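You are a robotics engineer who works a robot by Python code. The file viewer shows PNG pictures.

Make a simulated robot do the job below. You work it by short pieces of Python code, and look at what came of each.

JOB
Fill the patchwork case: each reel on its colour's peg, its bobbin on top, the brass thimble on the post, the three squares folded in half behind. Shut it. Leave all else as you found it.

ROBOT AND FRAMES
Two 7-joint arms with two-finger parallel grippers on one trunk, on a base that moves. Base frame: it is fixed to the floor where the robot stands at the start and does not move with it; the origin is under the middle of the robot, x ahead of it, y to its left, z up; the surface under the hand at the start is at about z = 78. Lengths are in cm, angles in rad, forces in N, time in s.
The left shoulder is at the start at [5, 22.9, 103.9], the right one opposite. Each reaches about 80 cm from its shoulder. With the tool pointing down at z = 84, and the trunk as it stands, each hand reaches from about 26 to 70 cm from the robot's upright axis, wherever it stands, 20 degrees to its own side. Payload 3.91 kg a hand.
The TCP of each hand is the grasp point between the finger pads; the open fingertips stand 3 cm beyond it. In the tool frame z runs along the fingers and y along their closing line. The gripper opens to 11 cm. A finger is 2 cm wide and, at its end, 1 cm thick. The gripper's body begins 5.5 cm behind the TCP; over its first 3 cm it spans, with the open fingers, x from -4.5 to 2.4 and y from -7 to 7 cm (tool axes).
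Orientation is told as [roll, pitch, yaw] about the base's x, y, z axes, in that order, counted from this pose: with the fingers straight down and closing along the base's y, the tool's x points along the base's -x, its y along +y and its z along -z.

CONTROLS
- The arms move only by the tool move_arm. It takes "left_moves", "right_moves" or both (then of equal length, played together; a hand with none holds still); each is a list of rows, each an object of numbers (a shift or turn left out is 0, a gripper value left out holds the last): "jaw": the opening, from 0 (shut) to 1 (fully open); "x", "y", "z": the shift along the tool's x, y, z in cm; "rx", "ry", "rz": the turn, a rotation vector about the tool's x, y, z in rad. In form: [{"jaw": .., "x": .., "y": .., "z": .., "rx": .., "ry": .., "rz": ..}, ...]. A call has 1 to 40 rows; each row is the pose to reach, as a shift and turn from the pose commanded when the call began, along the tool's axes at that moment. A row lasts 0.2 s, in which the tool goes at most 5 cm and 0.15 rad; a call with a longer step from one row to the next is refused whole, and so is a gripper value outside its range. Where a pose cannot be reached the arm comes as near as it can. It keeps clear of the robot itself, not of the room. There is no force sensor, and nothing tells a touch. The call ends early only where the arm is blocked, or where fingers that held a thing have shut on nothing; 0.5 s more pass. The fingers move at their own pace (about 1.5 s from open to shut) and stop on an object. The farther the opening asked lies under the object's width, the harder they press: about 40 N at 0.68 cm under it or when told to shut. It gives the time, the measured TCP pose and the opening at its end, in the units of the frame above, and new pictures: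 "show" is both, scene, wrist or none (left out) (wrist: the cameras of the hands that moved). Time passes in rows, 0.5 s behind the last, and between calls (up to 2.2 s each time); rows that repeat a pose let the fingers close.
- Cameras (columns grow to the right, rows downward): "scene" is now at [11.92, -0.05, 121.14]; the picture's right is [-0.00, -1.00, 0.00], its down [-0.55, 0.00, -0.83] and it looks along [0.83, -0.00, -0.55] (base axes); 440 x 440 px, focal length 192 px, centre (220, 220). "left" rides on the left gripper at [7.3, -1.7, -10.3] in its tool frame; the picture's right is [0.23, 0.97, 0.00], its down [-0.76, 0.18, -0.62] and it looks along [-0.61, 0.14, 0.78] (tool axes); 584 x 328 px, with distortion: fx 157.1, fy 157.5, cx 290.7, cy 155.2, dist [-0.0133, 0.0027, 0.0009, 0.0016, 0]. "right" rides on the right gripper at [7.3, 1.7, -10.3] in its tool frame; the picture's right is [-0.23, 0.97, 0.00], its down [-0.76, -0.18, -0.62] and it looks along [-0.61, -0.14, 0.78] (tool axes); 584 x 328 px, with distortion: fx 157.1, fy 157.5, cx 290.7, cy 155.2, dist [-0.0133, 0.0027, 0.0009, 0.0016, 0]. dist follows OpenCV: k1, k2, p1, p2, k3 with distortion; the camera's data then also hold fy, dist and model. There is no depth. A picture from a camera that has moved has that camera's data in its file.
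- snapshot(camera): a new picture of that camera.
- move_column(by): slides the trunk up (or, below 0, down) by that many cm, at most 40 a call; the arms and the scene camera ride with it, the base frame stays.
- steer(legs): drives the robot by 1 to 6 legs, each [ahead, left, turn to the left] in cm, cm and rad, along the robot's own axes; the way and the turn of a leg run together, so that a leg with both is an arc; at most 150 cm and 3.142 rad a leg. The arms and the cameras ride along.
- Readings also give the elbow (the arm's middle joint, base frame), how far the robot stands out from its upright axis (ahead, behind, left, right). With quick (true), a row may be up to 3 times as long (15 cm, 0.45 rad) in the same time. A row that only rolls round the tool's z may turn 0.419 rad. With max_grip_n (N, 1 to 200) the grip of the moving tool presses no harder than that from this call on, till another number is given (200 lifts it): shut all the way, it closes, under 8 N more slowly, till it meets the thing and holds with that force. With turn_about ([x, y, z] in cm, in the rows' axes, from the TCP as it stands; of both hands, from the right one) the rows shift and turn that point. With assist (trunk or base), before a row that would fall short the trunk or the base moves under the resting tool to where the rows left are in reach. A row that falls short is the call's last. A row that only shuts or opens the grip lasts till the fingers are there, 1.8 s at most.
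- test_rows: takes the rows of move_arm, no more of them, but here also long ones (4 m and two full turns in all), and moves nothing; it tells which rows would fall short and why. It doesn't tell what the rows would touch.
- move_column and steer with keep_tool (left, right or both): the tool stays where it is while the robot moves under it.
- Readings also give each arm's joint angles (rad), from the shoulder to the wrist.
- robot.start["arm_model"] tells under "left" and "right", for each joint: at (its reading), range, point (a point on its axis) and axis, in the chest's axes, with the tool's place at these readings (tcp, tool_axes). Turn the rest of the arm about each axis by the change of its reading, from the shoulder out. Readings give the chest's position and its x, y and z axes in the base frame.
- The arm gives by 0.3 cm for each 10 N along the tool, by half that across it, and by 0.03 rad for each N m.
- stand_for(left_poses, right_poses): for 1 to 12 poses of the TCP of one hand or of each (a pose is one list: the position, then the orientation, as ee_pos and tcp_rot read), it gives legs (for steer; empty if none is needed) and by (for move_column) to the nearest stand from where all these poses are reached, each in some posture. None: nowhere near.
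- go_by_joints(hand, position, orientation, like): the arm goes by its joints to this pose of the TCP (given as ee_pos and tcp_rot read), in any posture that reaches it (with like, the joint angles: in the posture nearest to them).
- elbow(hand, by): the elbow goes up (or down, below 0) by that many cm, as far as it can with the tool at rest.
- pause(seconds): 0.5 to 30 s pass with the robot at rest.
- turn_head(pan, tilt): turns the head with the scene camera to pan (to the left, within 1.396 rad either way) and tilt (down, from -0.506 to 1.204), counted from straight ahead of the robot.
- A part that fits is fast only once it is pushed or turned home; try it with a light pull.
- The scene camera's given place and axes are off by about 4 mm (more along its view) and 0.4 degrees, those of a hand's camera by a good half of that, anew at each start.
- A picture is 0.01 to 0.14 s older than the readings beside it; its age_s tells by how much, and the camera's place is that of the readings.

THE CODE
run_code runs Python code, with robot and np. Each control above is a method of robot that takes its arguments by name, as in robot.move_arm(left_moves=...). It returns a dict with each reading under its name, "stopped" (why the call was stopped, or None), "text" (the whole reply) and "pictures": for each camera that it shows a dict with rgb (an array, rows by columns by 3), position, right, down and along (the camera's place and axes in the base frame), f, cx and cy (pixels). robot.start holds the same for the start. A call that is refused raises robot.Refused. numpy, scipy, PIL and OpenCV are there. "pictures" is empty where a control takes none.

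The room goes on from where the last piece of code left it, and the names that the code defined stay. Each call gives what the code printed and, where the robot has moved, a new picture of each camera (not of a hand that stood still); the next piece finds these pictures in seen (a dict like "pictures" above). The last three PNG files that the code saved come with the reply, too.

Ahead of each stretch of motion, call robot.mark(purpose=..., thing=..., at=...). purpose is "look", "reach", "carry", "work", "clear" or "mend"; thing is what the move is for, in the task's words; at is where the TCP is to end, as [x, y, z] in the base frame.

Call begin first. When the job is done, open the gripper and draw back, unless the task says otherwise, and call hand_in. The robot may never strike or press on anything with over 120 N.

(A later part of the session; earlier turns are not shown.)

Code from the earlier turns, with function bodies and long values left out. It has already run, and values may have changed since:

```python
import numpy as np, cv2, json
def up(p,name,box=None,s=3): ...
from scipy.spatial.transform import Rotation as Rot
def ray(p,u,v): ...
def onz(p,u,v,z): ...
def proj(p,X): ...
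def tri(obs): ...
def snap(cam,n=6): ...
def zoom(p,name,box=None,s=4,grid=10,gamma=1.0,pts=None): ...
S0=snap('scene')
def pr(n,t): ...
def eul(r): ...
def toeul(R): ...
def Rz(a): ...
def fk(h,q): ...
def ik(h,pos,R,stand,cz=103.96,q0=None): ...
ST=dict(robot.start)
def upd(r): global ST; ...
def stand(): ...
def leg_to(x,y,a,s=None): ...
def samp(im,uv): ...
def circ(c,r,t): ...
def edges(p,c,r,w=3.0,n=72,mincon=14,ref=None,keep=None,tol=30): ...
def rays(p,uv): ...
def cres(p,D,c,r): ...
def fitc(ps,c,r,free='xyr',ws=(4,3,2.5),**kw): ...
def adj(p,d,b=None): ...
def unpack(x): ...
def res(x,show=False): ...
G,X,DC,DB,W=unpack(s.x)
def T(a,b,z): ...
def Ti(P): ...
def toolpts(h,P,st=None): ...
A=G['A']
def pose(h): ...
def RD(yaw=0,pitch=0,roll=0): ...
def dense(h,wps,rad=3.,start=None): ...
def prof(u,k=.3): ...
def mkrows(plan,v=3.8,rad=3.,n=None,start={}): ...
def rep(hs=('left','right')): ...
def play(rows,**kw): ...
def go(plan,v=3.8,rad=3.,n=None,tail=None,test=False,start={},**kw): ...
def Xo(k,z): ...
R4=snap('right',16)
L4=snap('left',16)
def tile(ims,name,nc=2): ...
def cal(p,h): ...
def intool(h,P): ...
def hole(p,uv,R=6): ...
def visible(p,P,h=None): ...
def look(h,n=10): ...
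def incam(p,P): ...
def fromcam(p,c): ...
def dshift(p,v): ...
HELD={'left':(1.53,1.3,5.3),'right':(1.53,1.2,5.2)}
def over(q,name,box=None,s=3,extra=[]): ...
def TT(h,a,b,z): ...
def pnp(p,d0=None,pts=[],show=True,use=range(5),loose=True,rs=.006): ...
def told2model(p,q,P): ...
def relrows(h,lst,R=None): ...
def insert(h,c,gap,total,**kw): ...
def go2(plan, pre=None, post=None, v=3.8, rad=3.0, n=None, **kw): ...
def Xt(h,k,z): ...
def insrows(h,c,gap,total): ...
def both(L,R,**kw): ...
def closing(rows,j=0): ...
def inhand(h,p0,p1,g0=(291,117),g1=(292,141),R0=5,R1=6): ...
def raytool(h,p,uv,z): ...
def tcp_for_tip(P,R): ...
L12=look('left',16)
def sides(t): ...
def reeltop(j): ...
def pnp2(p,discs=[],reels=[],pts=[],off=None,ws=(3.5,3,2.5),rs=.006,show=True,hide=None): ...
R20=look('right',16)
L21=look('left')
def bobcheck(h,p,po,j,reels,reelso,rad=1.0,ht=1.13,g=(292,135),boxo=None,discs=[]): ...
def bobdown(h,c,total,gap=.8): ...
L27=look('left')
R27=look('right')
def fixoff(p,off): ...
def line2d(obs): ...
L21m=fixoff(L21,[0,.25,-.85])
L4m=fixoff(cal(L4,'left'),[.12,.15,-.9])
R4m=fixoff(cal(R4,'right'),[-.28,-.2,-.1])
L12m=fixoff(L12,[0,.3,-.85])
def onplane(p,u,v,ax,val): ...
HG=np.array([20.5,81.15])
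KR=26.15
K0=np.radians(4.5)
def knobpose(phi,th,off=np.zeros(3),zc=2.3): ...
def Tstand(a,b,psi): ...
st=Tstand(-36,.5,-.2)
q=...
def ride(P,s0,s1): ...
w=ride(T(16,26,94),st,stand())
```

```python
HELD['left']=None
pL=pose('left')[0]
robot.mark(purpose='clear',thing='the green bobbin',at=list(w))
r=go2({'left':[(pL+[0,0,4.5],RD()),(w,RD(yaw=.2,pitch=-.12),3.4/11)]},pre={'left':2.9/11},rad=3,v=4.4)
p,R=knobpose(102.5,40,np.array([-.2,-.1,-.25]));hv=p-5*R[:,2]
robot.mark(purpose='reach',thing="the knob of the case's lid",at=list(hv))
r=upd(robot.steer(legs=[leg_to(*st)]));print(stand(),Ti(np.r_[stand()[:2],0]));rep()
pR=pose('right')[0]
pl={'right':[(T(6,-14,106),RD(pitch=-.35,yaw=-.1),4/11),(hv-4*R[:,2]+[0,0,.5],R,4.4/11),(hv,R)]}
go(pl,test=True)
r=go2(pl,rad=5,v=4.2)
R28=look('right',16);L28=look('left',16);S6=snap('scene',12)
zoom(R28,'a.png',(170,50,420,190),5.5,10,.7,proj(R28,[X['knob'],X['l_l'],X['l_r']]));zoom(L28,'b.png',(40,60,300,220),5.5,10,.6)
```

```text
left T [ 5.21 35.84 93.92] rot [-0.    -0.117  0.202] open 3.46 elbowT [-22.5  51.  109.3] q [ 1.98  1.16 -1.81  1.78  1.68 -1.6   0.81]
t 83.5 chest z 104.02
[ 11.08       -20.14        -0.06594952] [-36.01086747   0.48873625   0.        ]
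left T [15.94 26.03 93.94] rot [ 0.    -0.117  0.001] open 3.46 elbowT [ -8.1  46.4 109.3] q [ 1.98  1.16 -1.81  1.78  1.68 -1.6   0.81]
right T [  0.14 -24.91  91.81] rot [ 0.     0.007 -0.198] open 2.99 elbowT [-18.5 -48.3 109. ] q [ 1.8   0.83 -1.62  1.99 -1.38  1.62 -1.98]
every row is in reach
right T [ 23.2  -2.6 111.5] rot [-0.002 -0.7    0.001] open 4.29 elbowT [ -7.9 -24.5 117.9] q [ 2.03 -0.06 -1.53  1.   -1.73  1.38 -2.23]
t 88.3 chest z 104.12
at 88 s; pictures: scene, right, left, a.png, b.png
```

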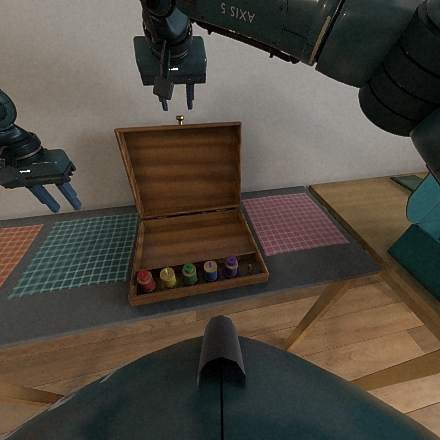

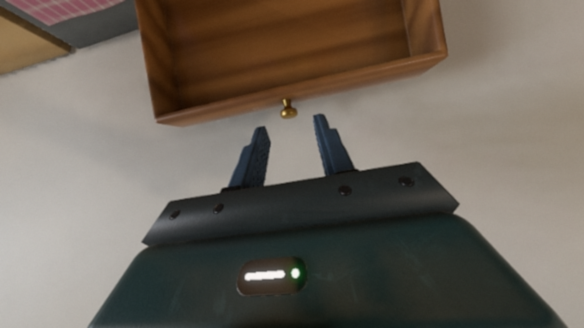

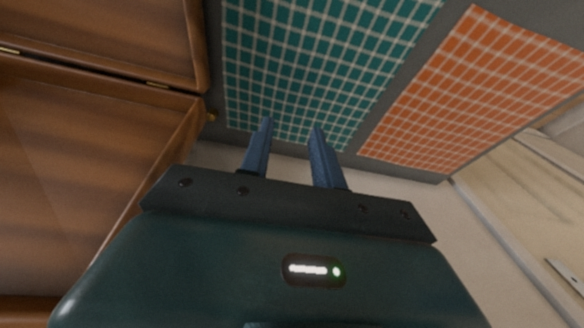

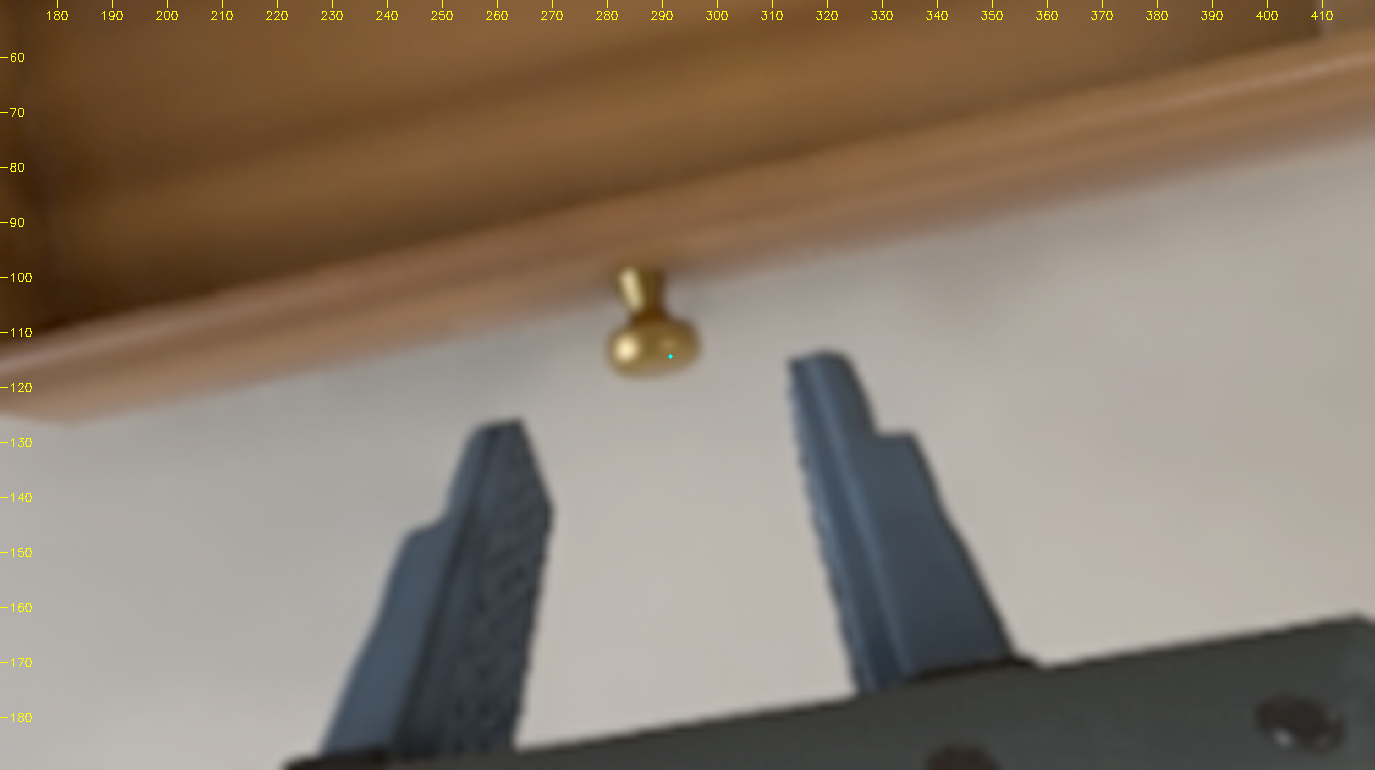

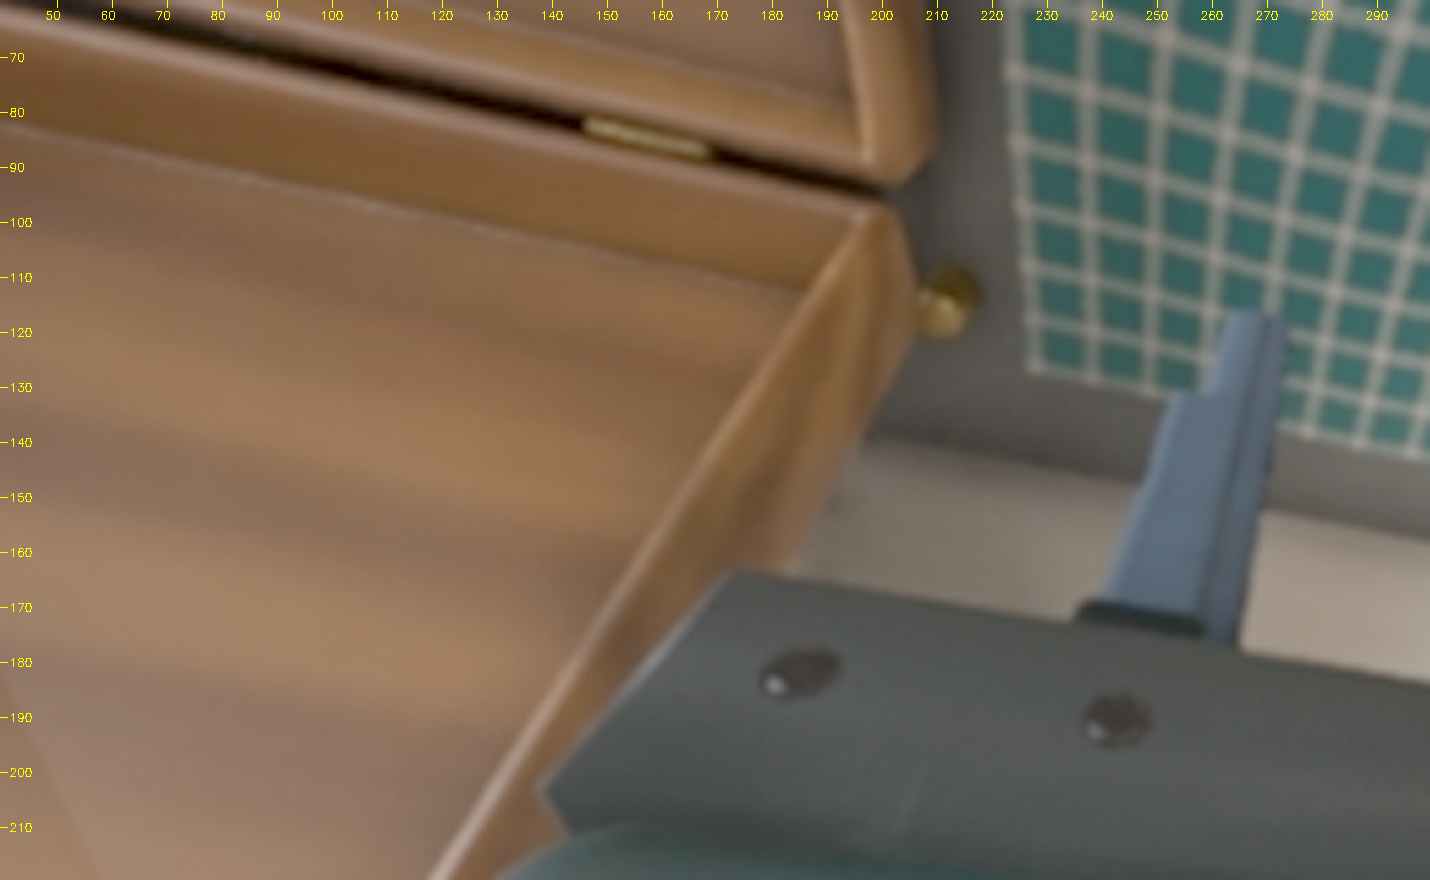

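```python
tile([zoom(R28,None,(135,95,195,140),11,10,.7,proj(R28,[X['l_r']])),zoom(R28,None,(405,35,465,80),11,10,.7,proj(R28,[X['l_l']])),zoom(S6,None,(105,105,195,150),7,10,.7,proj(adj(S6,DC['S']),[X['l_l'],X['knob'],X['l_r']])),zoom(S6,None,(170,105,260,150),7,10,.7,proj(adj(S6,DC['S']),[X['l_l'],X['knob'],X['l_r']]))],'a.png')
print(proj(R28,[X['l_r'],X['l_l']]))
o,d=ray(R28,288.4,112.5);print(Ti(o),Rz(A).T@d,[Ti(o+d*s).round(2) for s in(18.5,19,19.5,20)])
```

```text
[[160.90211367 124.23741226]
 [452.00627735  55.64989784]]
[ 11.40236905  -0.88758163 114.41300203] [ 0.8859514  -0.1039156  -0.45198636] [array([ 27.79,  -2.81, 106.05]), array([ 28.24,  -2.86, 105.83]), array([ 28.68,  -2.91, 105.6 ]), array([ 29.12,  -2.97, 105.37])]
at 88 s; pictures: a.png
```

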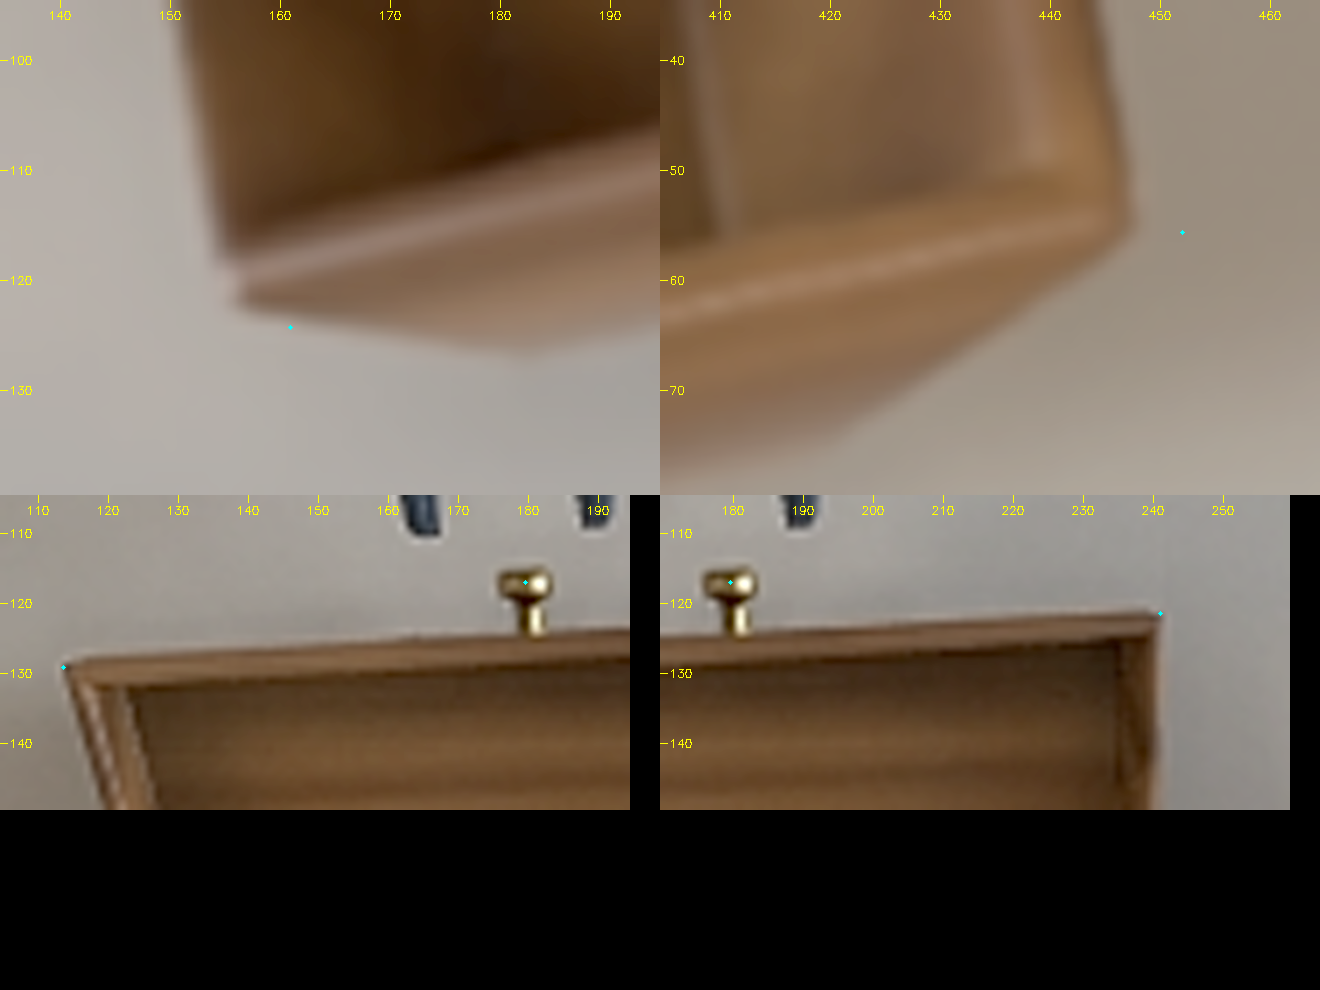

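```python
off0=np.array([-.05,-.3,-.26])
phi0=np.degrees(np.arctan2(106.16-HG[1],-(28.16-HG[0]))-K0);print(phi0)
p,R=knobpose(phi0,40,off0)
robot.mark(purpose='reach',thing="the knob of the case's lid",at=list(p))
r=play({'right_moves':closing(mkrows({'right':[(p-2.5*R[:,2],R,3.6/11),(p,R,3.4/11)]},n=5)['right_moves'])},max_grip_n=15)
R29=look('right',12);S7=snap('scene',12)
tile([zoom(R29,None,(240,90,340,170),8,10,.7,proj(R29,toolpts('right',[[0,0,2.3],[0,0,3]]))),zoom(S7,None,(155,95,205,135),14,10,.7)],'a.png')
```

```text
102.52864727613581
right T [ 26.67  -2.9  107.68] rot [-0.002 -0.698  0.001] open 1.95 elbowT [ -6.8 -23.1 115.5] q [ 1.95 -0.12 -1.57  0.87 -1.76  1.3  -2.3 ]
t 91.2 chest z 104.12
at 91 s; pictures: scene, right, a.png
```

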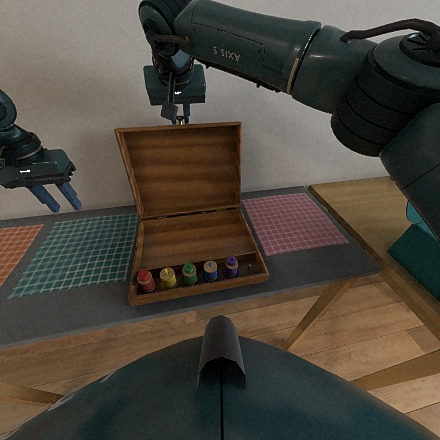

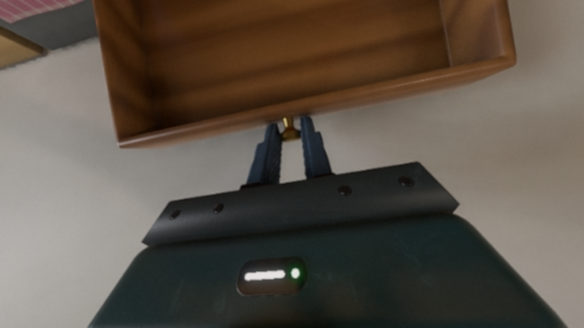

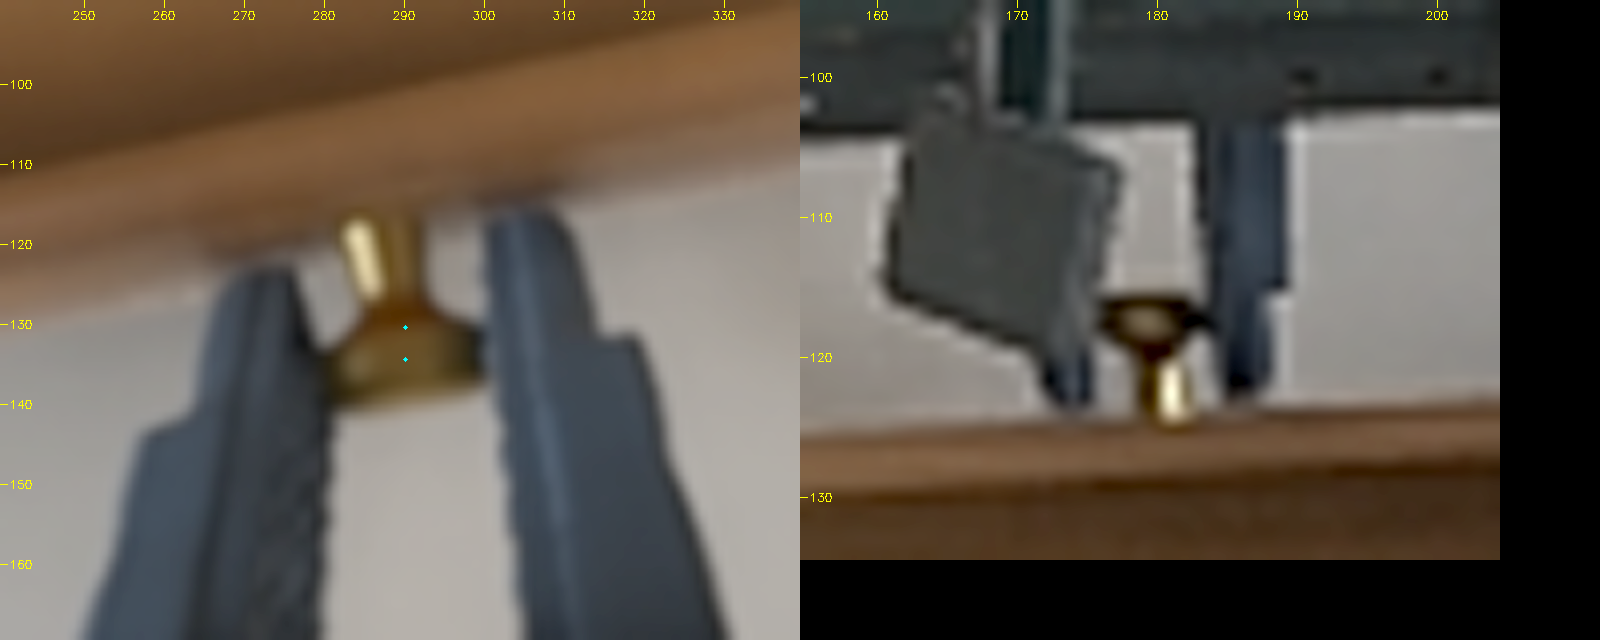

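```python
off1=np.array([-.2,-.22,-.22])
def lidpose(phi):
    u=phi/phi0;return knobpose(phi,8+32*u,off0*u+off1*(1-u))
def absrows(h,poses,jaw=None):
    p0,R0_=pose(h);rows=[]
    for w in poses:
        d=R0_.T@(w[0]-p0);rv=Rot.from_matrix(R0_.T@w[1]).as_rotvec()
        x=dict(x=float(d[0]),y=float(d[1]),z=float(d[2]),rx=float(rv[0]),ry=float(rv[1]),rz=float(rv[2]))
        if len(w)>2 and w[2] is not None: x['jaw']=float(w[2])
        rows.append(x)
    return rows
N=22;ps=[lidpose(phi0+(3-phi0)*prof((i+1)/N)) for i in range(N)]
rows=absrows('right',ps);print(robot.test_rows(right_moves=rows)['text'])
robot.mark(purpose='work',thing="the case's lid, swung forward to uncover the thimble and two bobbins",at=list(ps[-1][0]))
r=play({'right_moves':rows});print(Ti(ps[-1][0]))
R30=look('right',12);L30=look('left',16);S8=snap('scene',16)
zoom(S8,'a.png',(100,170,300,320),7,10,.7);zoom(L30,'b.png',(20,40,260,170),6,10,.6);zoom(R30,'c.png',(220,80,360,180),8,10,.7,proj(R30,toolpts('right',[[0,0,2.3],[0,0,3]])))
```

```text
every row is in reach
right T [-5.86 -2.83 86.53] rot [ 0.002 -0.162  0.003] open 1.98 elbowT [ -6.7 -32.5 110.1] q [ 1.78  0.18 -1.69  2.12 -1.6   1.42 -1.4 ]
t 96.0 chest z 104.05
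[-5.97916849 -2.76234081 86.61417117]
at 96 s; pictures: scene, right, a.png, b.png, c.png
```

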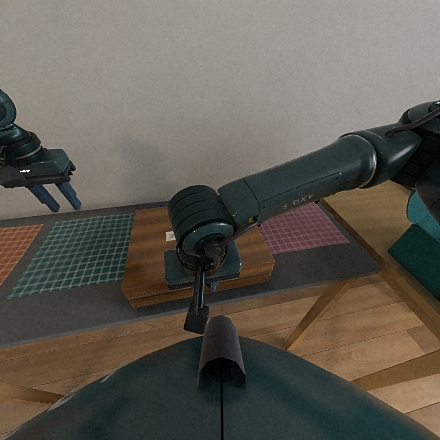

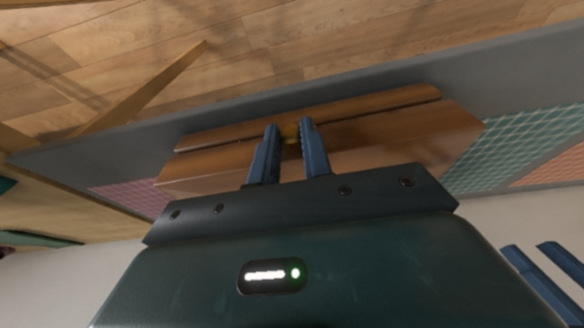

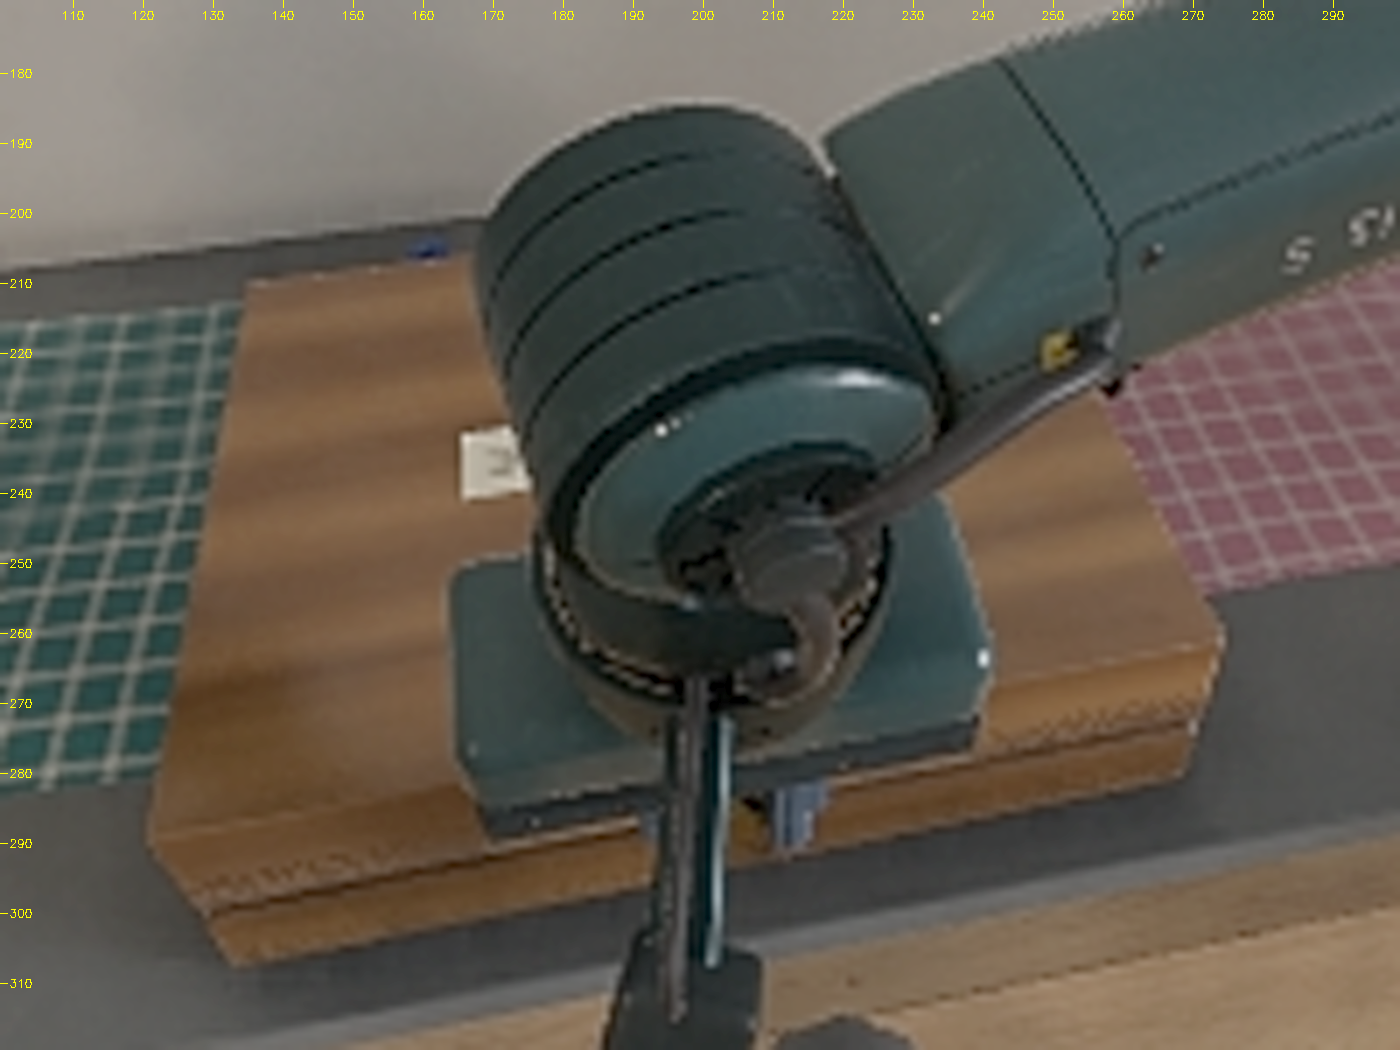

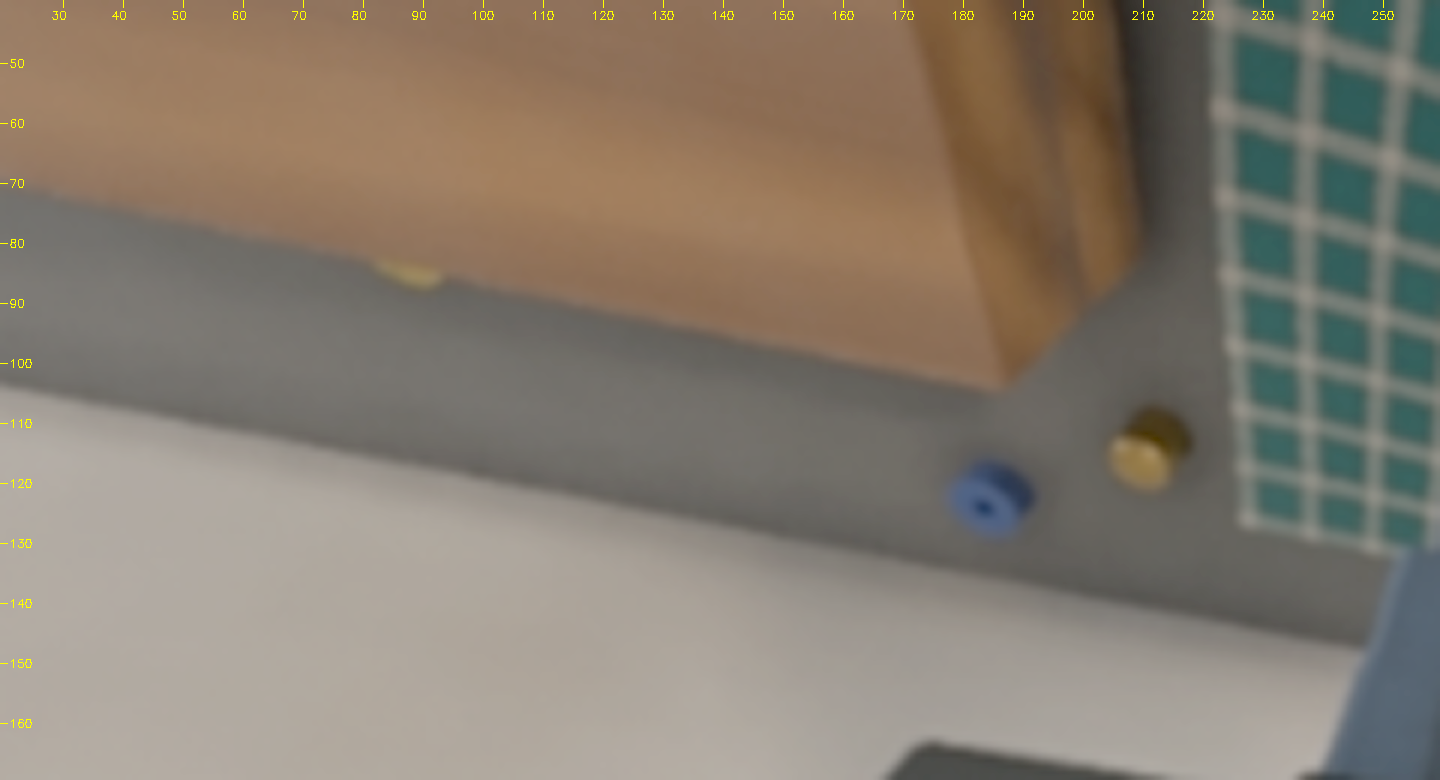

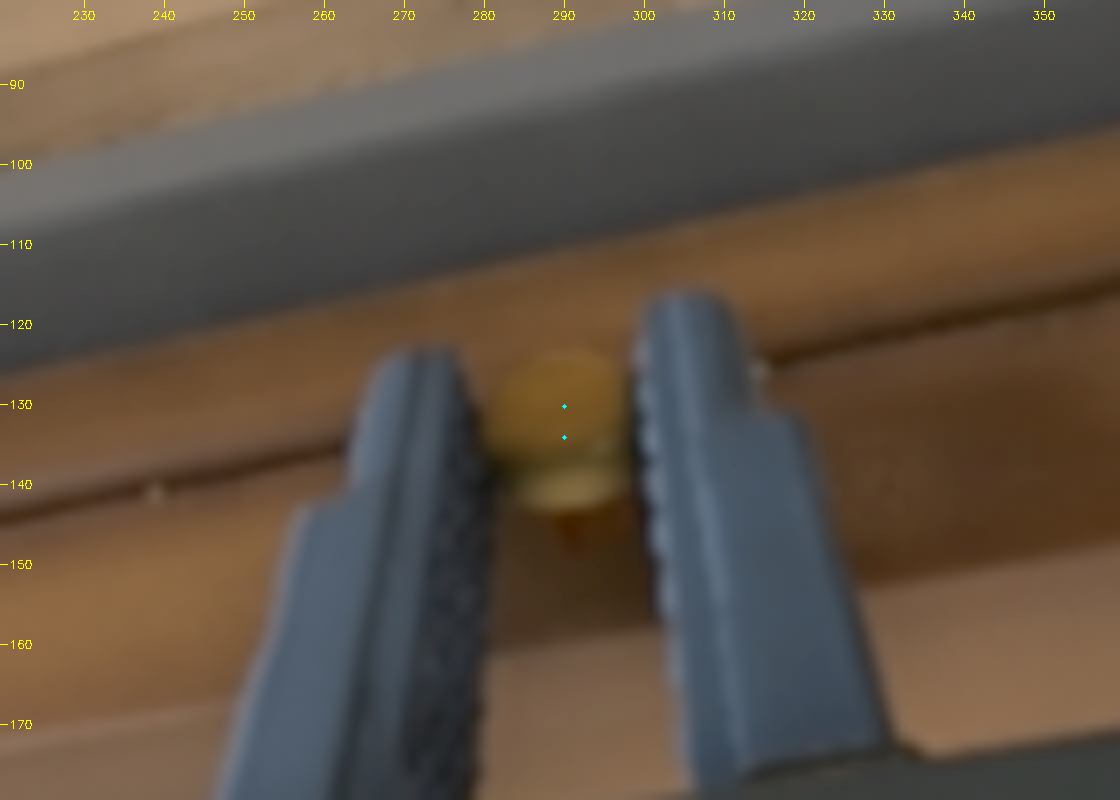

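```python
zoom(L30,'a.png',(0,0,300,200),4.5,20,.65)
Sm=adj(S8,DC['S'])
print('case bottom corners',proj(Sm,[X['cb_nl'],X['cb_nr']]).round(1),'seen (133,307.7),(269,280)')
print('L30 lid back top',onplane(L30,187,105,1,12.95),'rim',onplane(L30,200.7,91,1,12.95),'bottom',onplane(L30,210,82,1,12.95))
print('S lid front top',onplane(Sm,120.5,290,1,12.79),onplane(Sm,275,261,1,-17.68),'back',onplane(Sm,134.7,210,1,12.79))
b=hole(L30,(183.5,124),3.5);print('blue',onplane(L30,*b,2,78.5),onplane(Sm,160.5,205.3,2,79.35))
print('thimble top',[onplane(L30,209.5,116.7,2,z) for z in(79.2,79.5)],'base',onplane(L30,212.6,112.3,2,77.35))
print('yellow far rim',onplane(L30,88,86,2,78.5),onplane(L30,82,83.5,2,78.5),onplane(L30,93,86,2,78.5))
print('cloth corner',onplane(L30,226.5,127,2,77.4),Ti(X['te_fr']))
tile([zoom(L30,None,(195,100,225,130),20,10,.7),zoom(L12,None,(35,165,65,195),20,10,.6)],'b.png')
```

```text
case bottom corners [[132.8 306. ]
 [267.  280.3]] seen (133,307.7),(269,280)
L30 lid back top [20.12 12.95 84.66] rim [20.01 12.95 80.6 ] bottom [19.99 12.95 77.15]
S lid front top [-4.02 12.79 85.67] [ -4.32 -17.68  86.73] back [19.32 12.79 85.99]
blue [28.71  7.57 78.5 ] [28.84  7.47 79.35]
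thimble top [array([25.26, 13.03, 79.2 ]), array([25.04, 13.17, 79.5 ])] base [25.51 12.84 77.35]
yellow far rim [24.66 -6.11 78.5 ] [24.43 -6.81 78.5 ] [24.46 -5.28 78.5 ]
cloth corner [28.22 15.24 77.4 ] [28.1126437  14.93080575 78.3000211 ]
at 96 s; pictures: a.png, b.png
```

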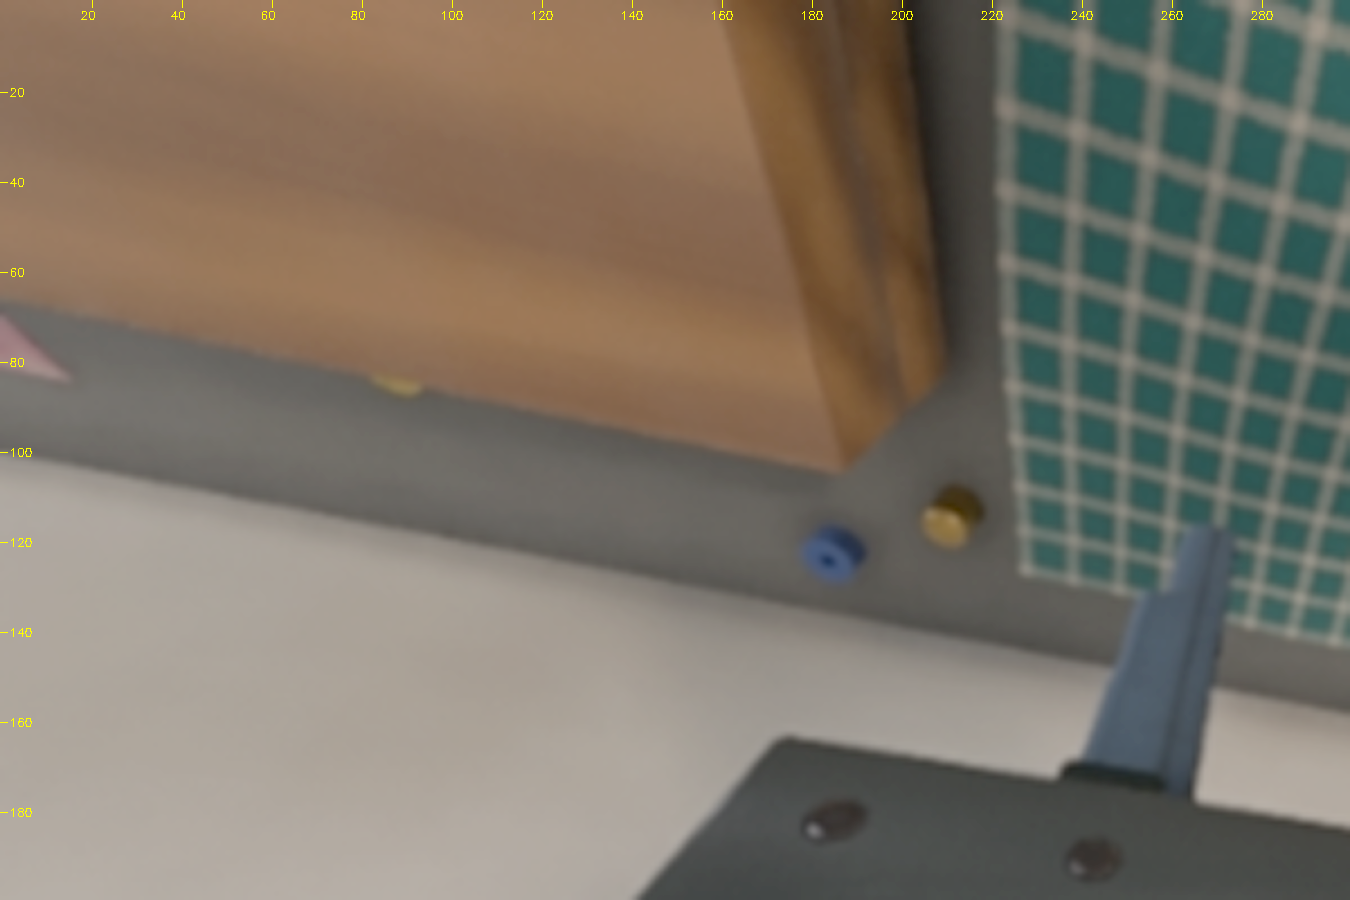

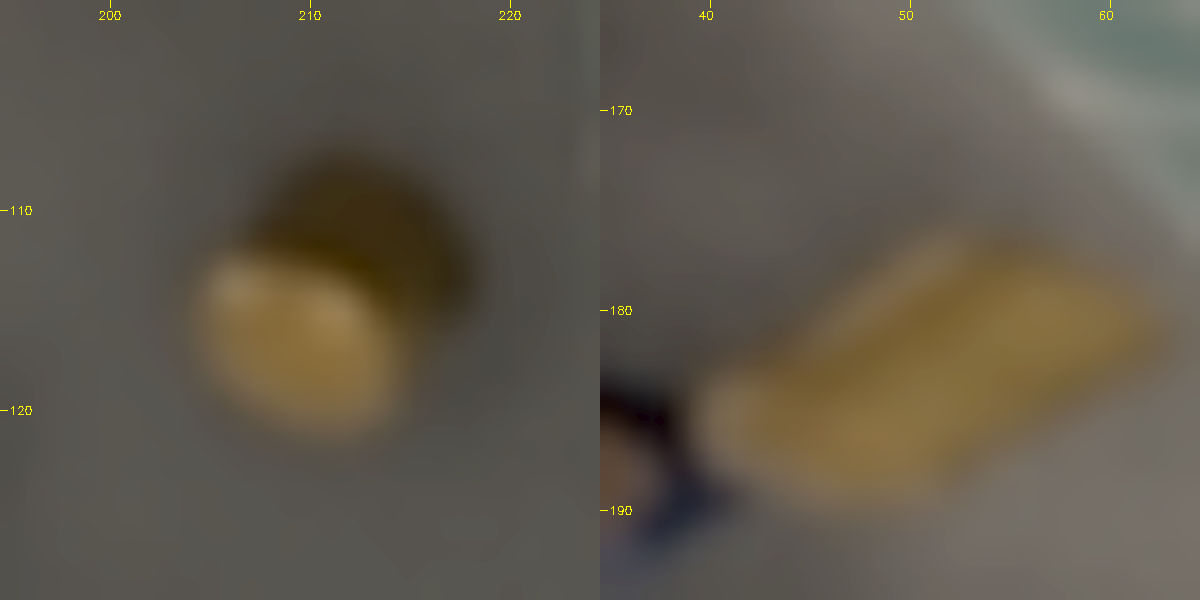

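```python
q=ST['left_joint angles']
for P,th in[((0.5,22,78),4),((0.5,28,78),4),((0.5,34,77.7),14),((0.5,40,77.7),14),((28.75,7.55,77.7),14)]:
    R=RD(pitch=-np.radians(th));q,e,pts=ik('left',tcp_for_tip(T(*P),R),R,stand(),q0=q);print(P,q.round(2),round(e,2),Ti(pts[3]).round(1),Ti(pts[5]).round(1))
RT=RD(pitch=-np.radians(4))
hv=tcp_for_tip(T(25.3,13.0,82.3),RT)
robot.mark(purpose='reach',thing='the brass thimble',at=list(hv))
r=go2({'left':[(hv+Rz(A)@[-.3,2,3.5],RT,3.3/11),(hv,RT)]},rad=3,v=3.8)
L31=look('left',16)
zoom(L31,'a.png',(100,50,340,170),6,10,.6,proj(L31,[T(25.3,13,77.35),T(25.3,13,79.3),T(28.75,7.55,78.5),T(23.65,-6.1,78.5)]))
```

```text
(0.5, 22, 78) [ 1.78  1.35 -1.96  2.4   1.39 -1.39  1.27] 0.0 [-12.1  49.5 105. ] [-1.  22.  99.9]
(0.5, 28, 78) [ 1.79  1.58 -1.95  2.38  1.39 -1.42  1.01] 0.0 [-18.7  52.  103.6] [-1.  28.  99.9]
(0.5, 34, 77.7) [ 1.76  1.89 -1.94  2.42  1.22 -1.31  0.78] 0.0 [-28.   52.9 101.8] [-4.8 34.  99. ]
(0.5, 40, 77.7) [ 1.75  2.02 -1.89  2.3   1.29 -1.3   0.51] 0.0 [-32.1  52.4 101.2] [-4.8 40.  99. ]
(28.75, 7.55, 77.7) [ 1.57  0.51 -1.73  1.23  1.42 -1.27  0.95] 0.0 [  3.6  29.7 103.6] [23.4  7.5 99. ]
left T [24.97 13.06 85.37] rot [ 0.    -0.071 -0.   ] open 3.46 elbowT [  2.   33.7 107.6] q [ 1.73  0.65 -1.83  1.3   1.68 -1.4   0.84]
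t 99.2 chest z 104.04
at 99 s; pictures: scene, left, a.png
```

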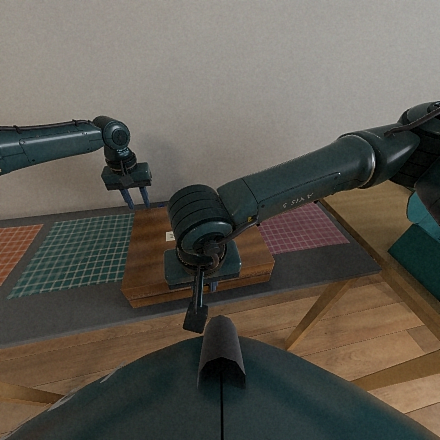

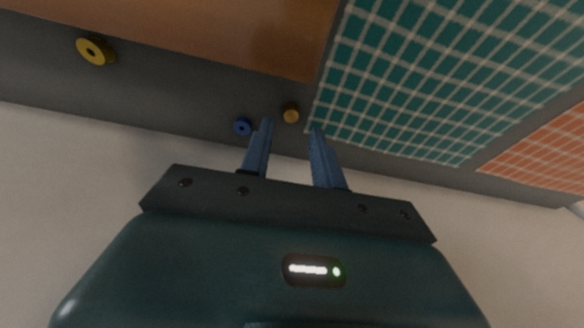

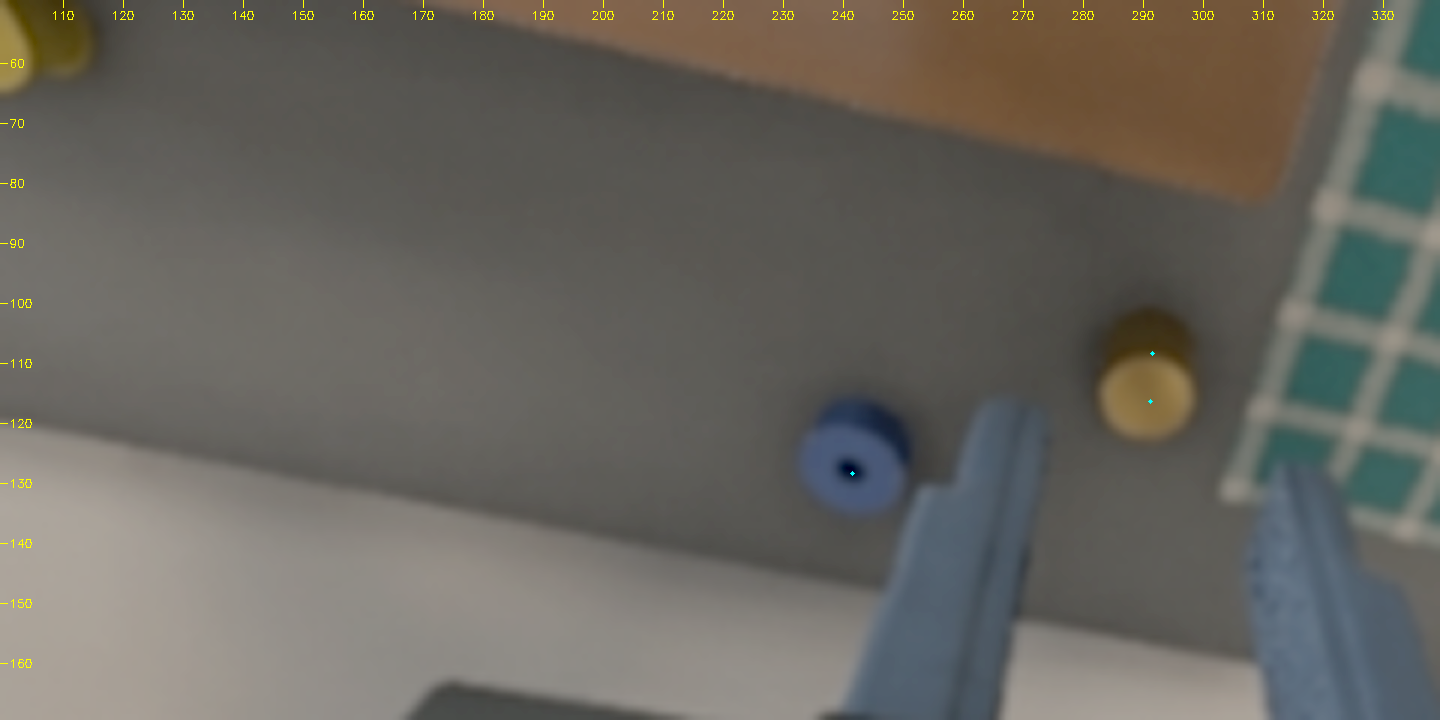

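```python
t=tri([(L30,209.6,116.6),(L31,290.7,115.7)]);print('thimble',Ti(t[0]).round(2),t[1])
tb=tri([(L30,*hole(L30,(183.5,124),3.5)),(L31,*hole(L31,(241,127.7),4))]);print('blue',Ti(tb[0]).round(2),tb[1])
by=hole(L31,(91,52),5);print('yellow',by,onplane(L31,*by,2,78.5))
gl=tcp_for_tip(T(25.25,12.97,78.1),RT)
robot.mark(purpose='reach',thing='the brass thimble',at=list(gl))
r=play({'left_moves':closing(mkrows({'left':[(gl+[0,0,2],RT,3.0/11),(gl,RT,2.9/11)]},n=4)['left_moves'])},max_grip_n=10)
L32=look('left',12)
zoom(L32,'a.png',(220,85,360,165),9,10,.6)
```

```text
thimble [25.39 12.95 78.99] [0.0, 0.0]
blue [28.8   7.49 78.37] [0.02, 0.02]
yellow [90.42193621 51.93176245] [23.72 -6.16 78.5 ]
left T [25.11 12.92 81.05] rot [ 0.002 -0.068 -0.   ] open 1.77 elbowT [  2.3  33.3 105.5] q [ 1.65  0.64 -1.83  1.28  1.64 -1.34  0.84]
t 101.3 chest z 104.04
at 101 s; pictures: scene, left, a.png
```

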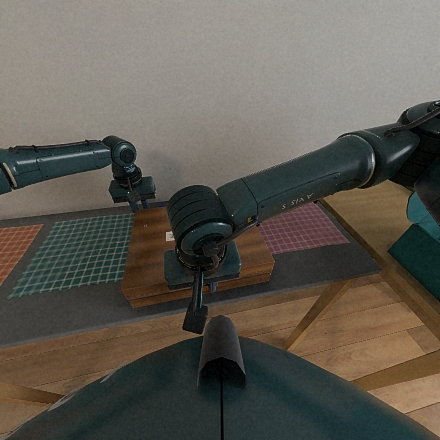

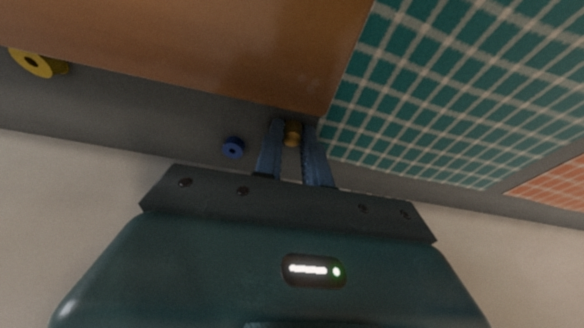

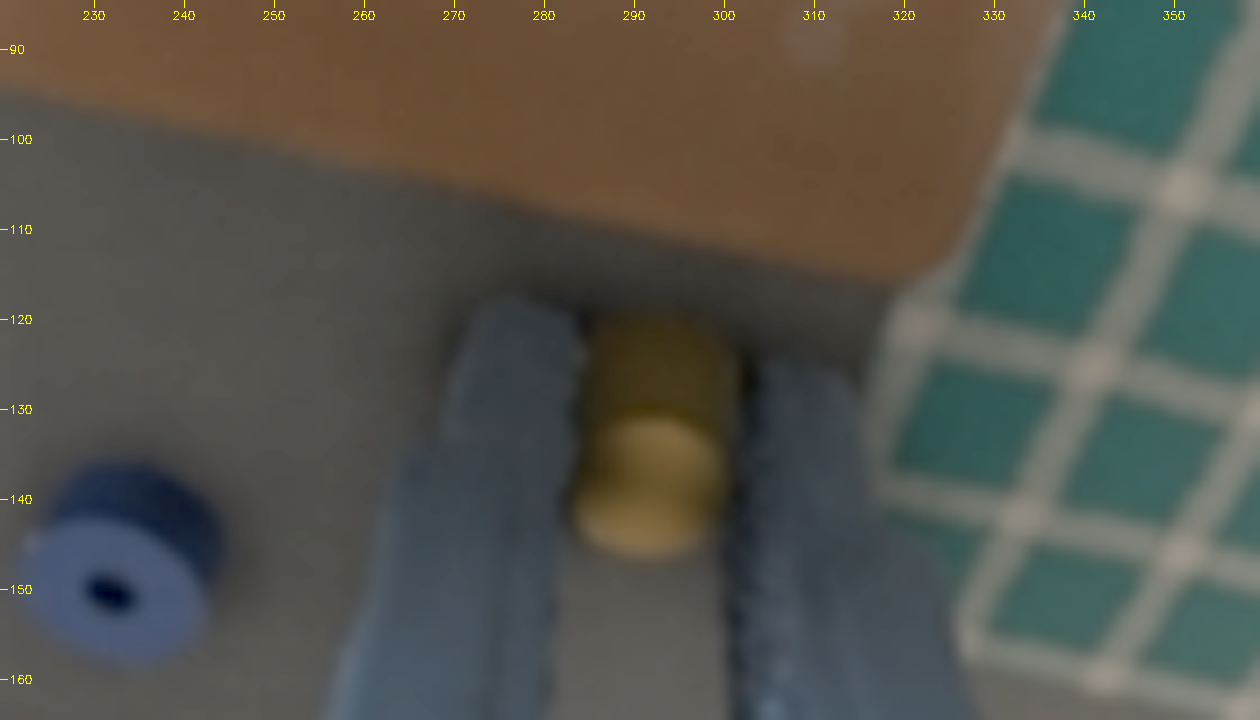

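```python
pL=pose('left')[0];dn=tcp_for_tip(T(.3,24,78.25),RT)
robot.mark(purpose='carry',thing='the brass thimble to the free strip at the front of the table',at=list(dn))
r=go2({'left':[(pL+Rz(A)@[0,1,3.5],RT),(T(21,21,85.5),RT),(dn+[0,0,4],RT),(dn,RT)]},rad=3,v=3.8)
L33=look('left',12)
zoom(L33,'a.png',(220,85,360,165),9,10,.6)
bb=hole(L32,(231.5,150.4),4.5);tb=tri([(L30,*hole(L30,(183.5,124),3.5)),(L31,*hole(L31,(241,127.7),4)),(L32,*bb)]);print('blue',Ti(tb[0]).round(2),tb[1])
ty=tri([(L31,*by),(L32,*hole(L32,(31,62),6))]);print('yellow',Ti(ty[0]).round(2),ty[1])
```

```text
left T [3.000e-02 2.399e+01 8.121e+01] rot [-0.004 -0.068 -0.   ] open 1.77 elbowT [-14.7  50.7 104.3] q [ 1.72  1.44 -1.9   2.41  1.39 -1.41  1.18]
t 104.5 chest z 104.06
blue [28.8   7.48 78.36] [0.02, 0.02, 0.01]
yellow [23.77 -6.3  78.37] [0.0, 0.0]
at 105 s; pictures: scene, left, a.png
```

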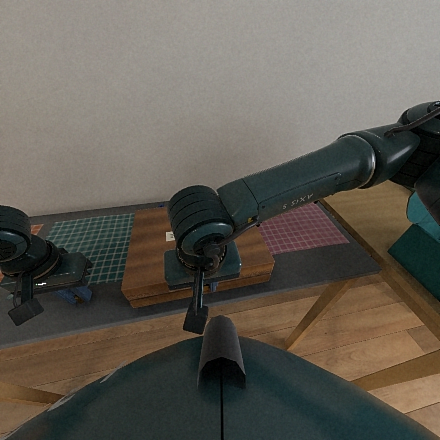

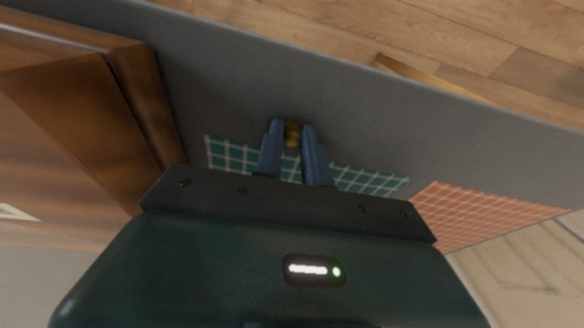

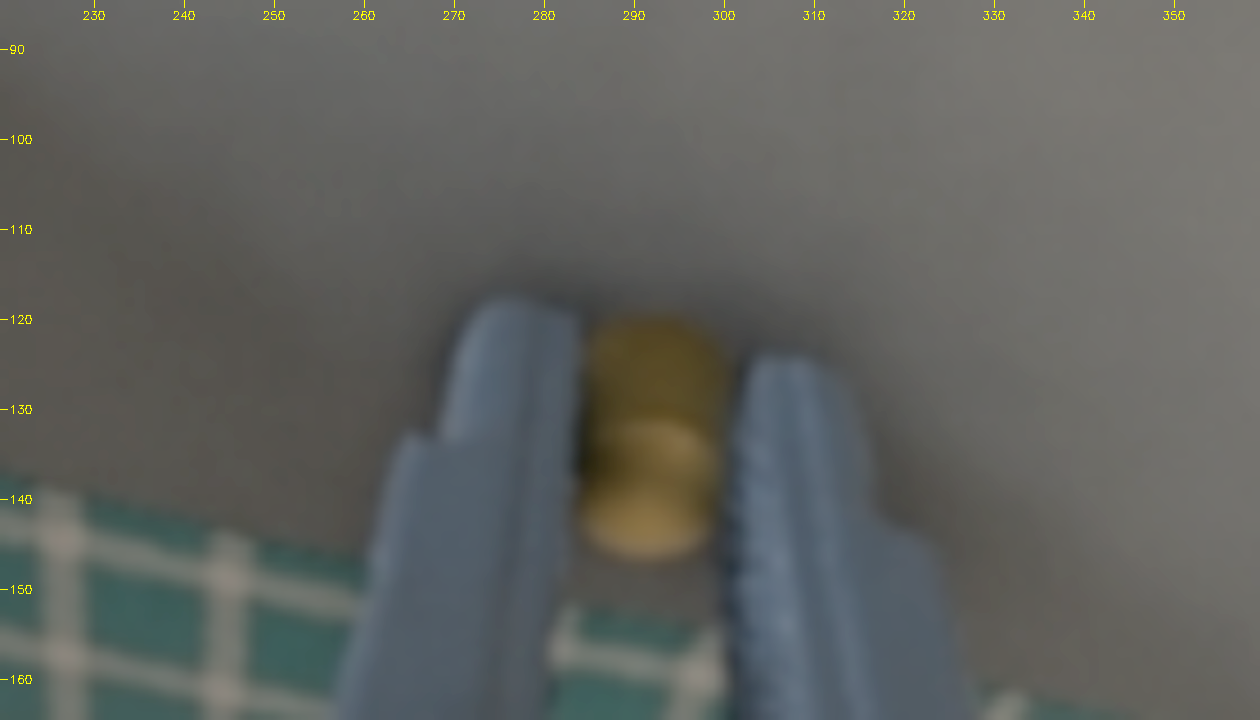

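```python
pL=pose('left')[0];RBl=RD(pitch=-np.radians(14))
hv=tcp_for_tip(T(28.75,7.48,81.5),RBl)
robot.mark(purpose='reach',thing='the blue bobbin',at=list(hv))
r=go2({'left':[(pL+[0,0,4],RT),(T(23,19.5,87.5),RD(pitch=-.2),3.2/11),(hv+[0,0,2.5],RBl),(hv,RBl)]},pre={'left':2.9/11},rad=3.5,v=4)
L34=look('left',16);S9=snap('scene',12)
b=hole(L34,proj(L34,tb[0]),4.5);print(b,proj(L34,tb[0]),onplane(L34,*b,2,78.36))
tile([zoom(L34,None,(220,85,360,165),6,10,.6),zoom(S9,None,(0,255,105,335),6,10,.6)],'a.png')
```

```text
left T [28.08  7.52 84.42] rot [-0.    -0.243 -0.   ] open 3.17 elbowT [  3.4  29.6 106.9] q [ 1.69  0.51 -1.82  1.23  1.54 -1.28  0.94]
t 108.9 chest z 104.12
[293.23343648 112.2872789 ] [292.97246147 111.02711006] [28.95  7.54 78.36]
at 109 s; pictures: scene, left, a.png
```

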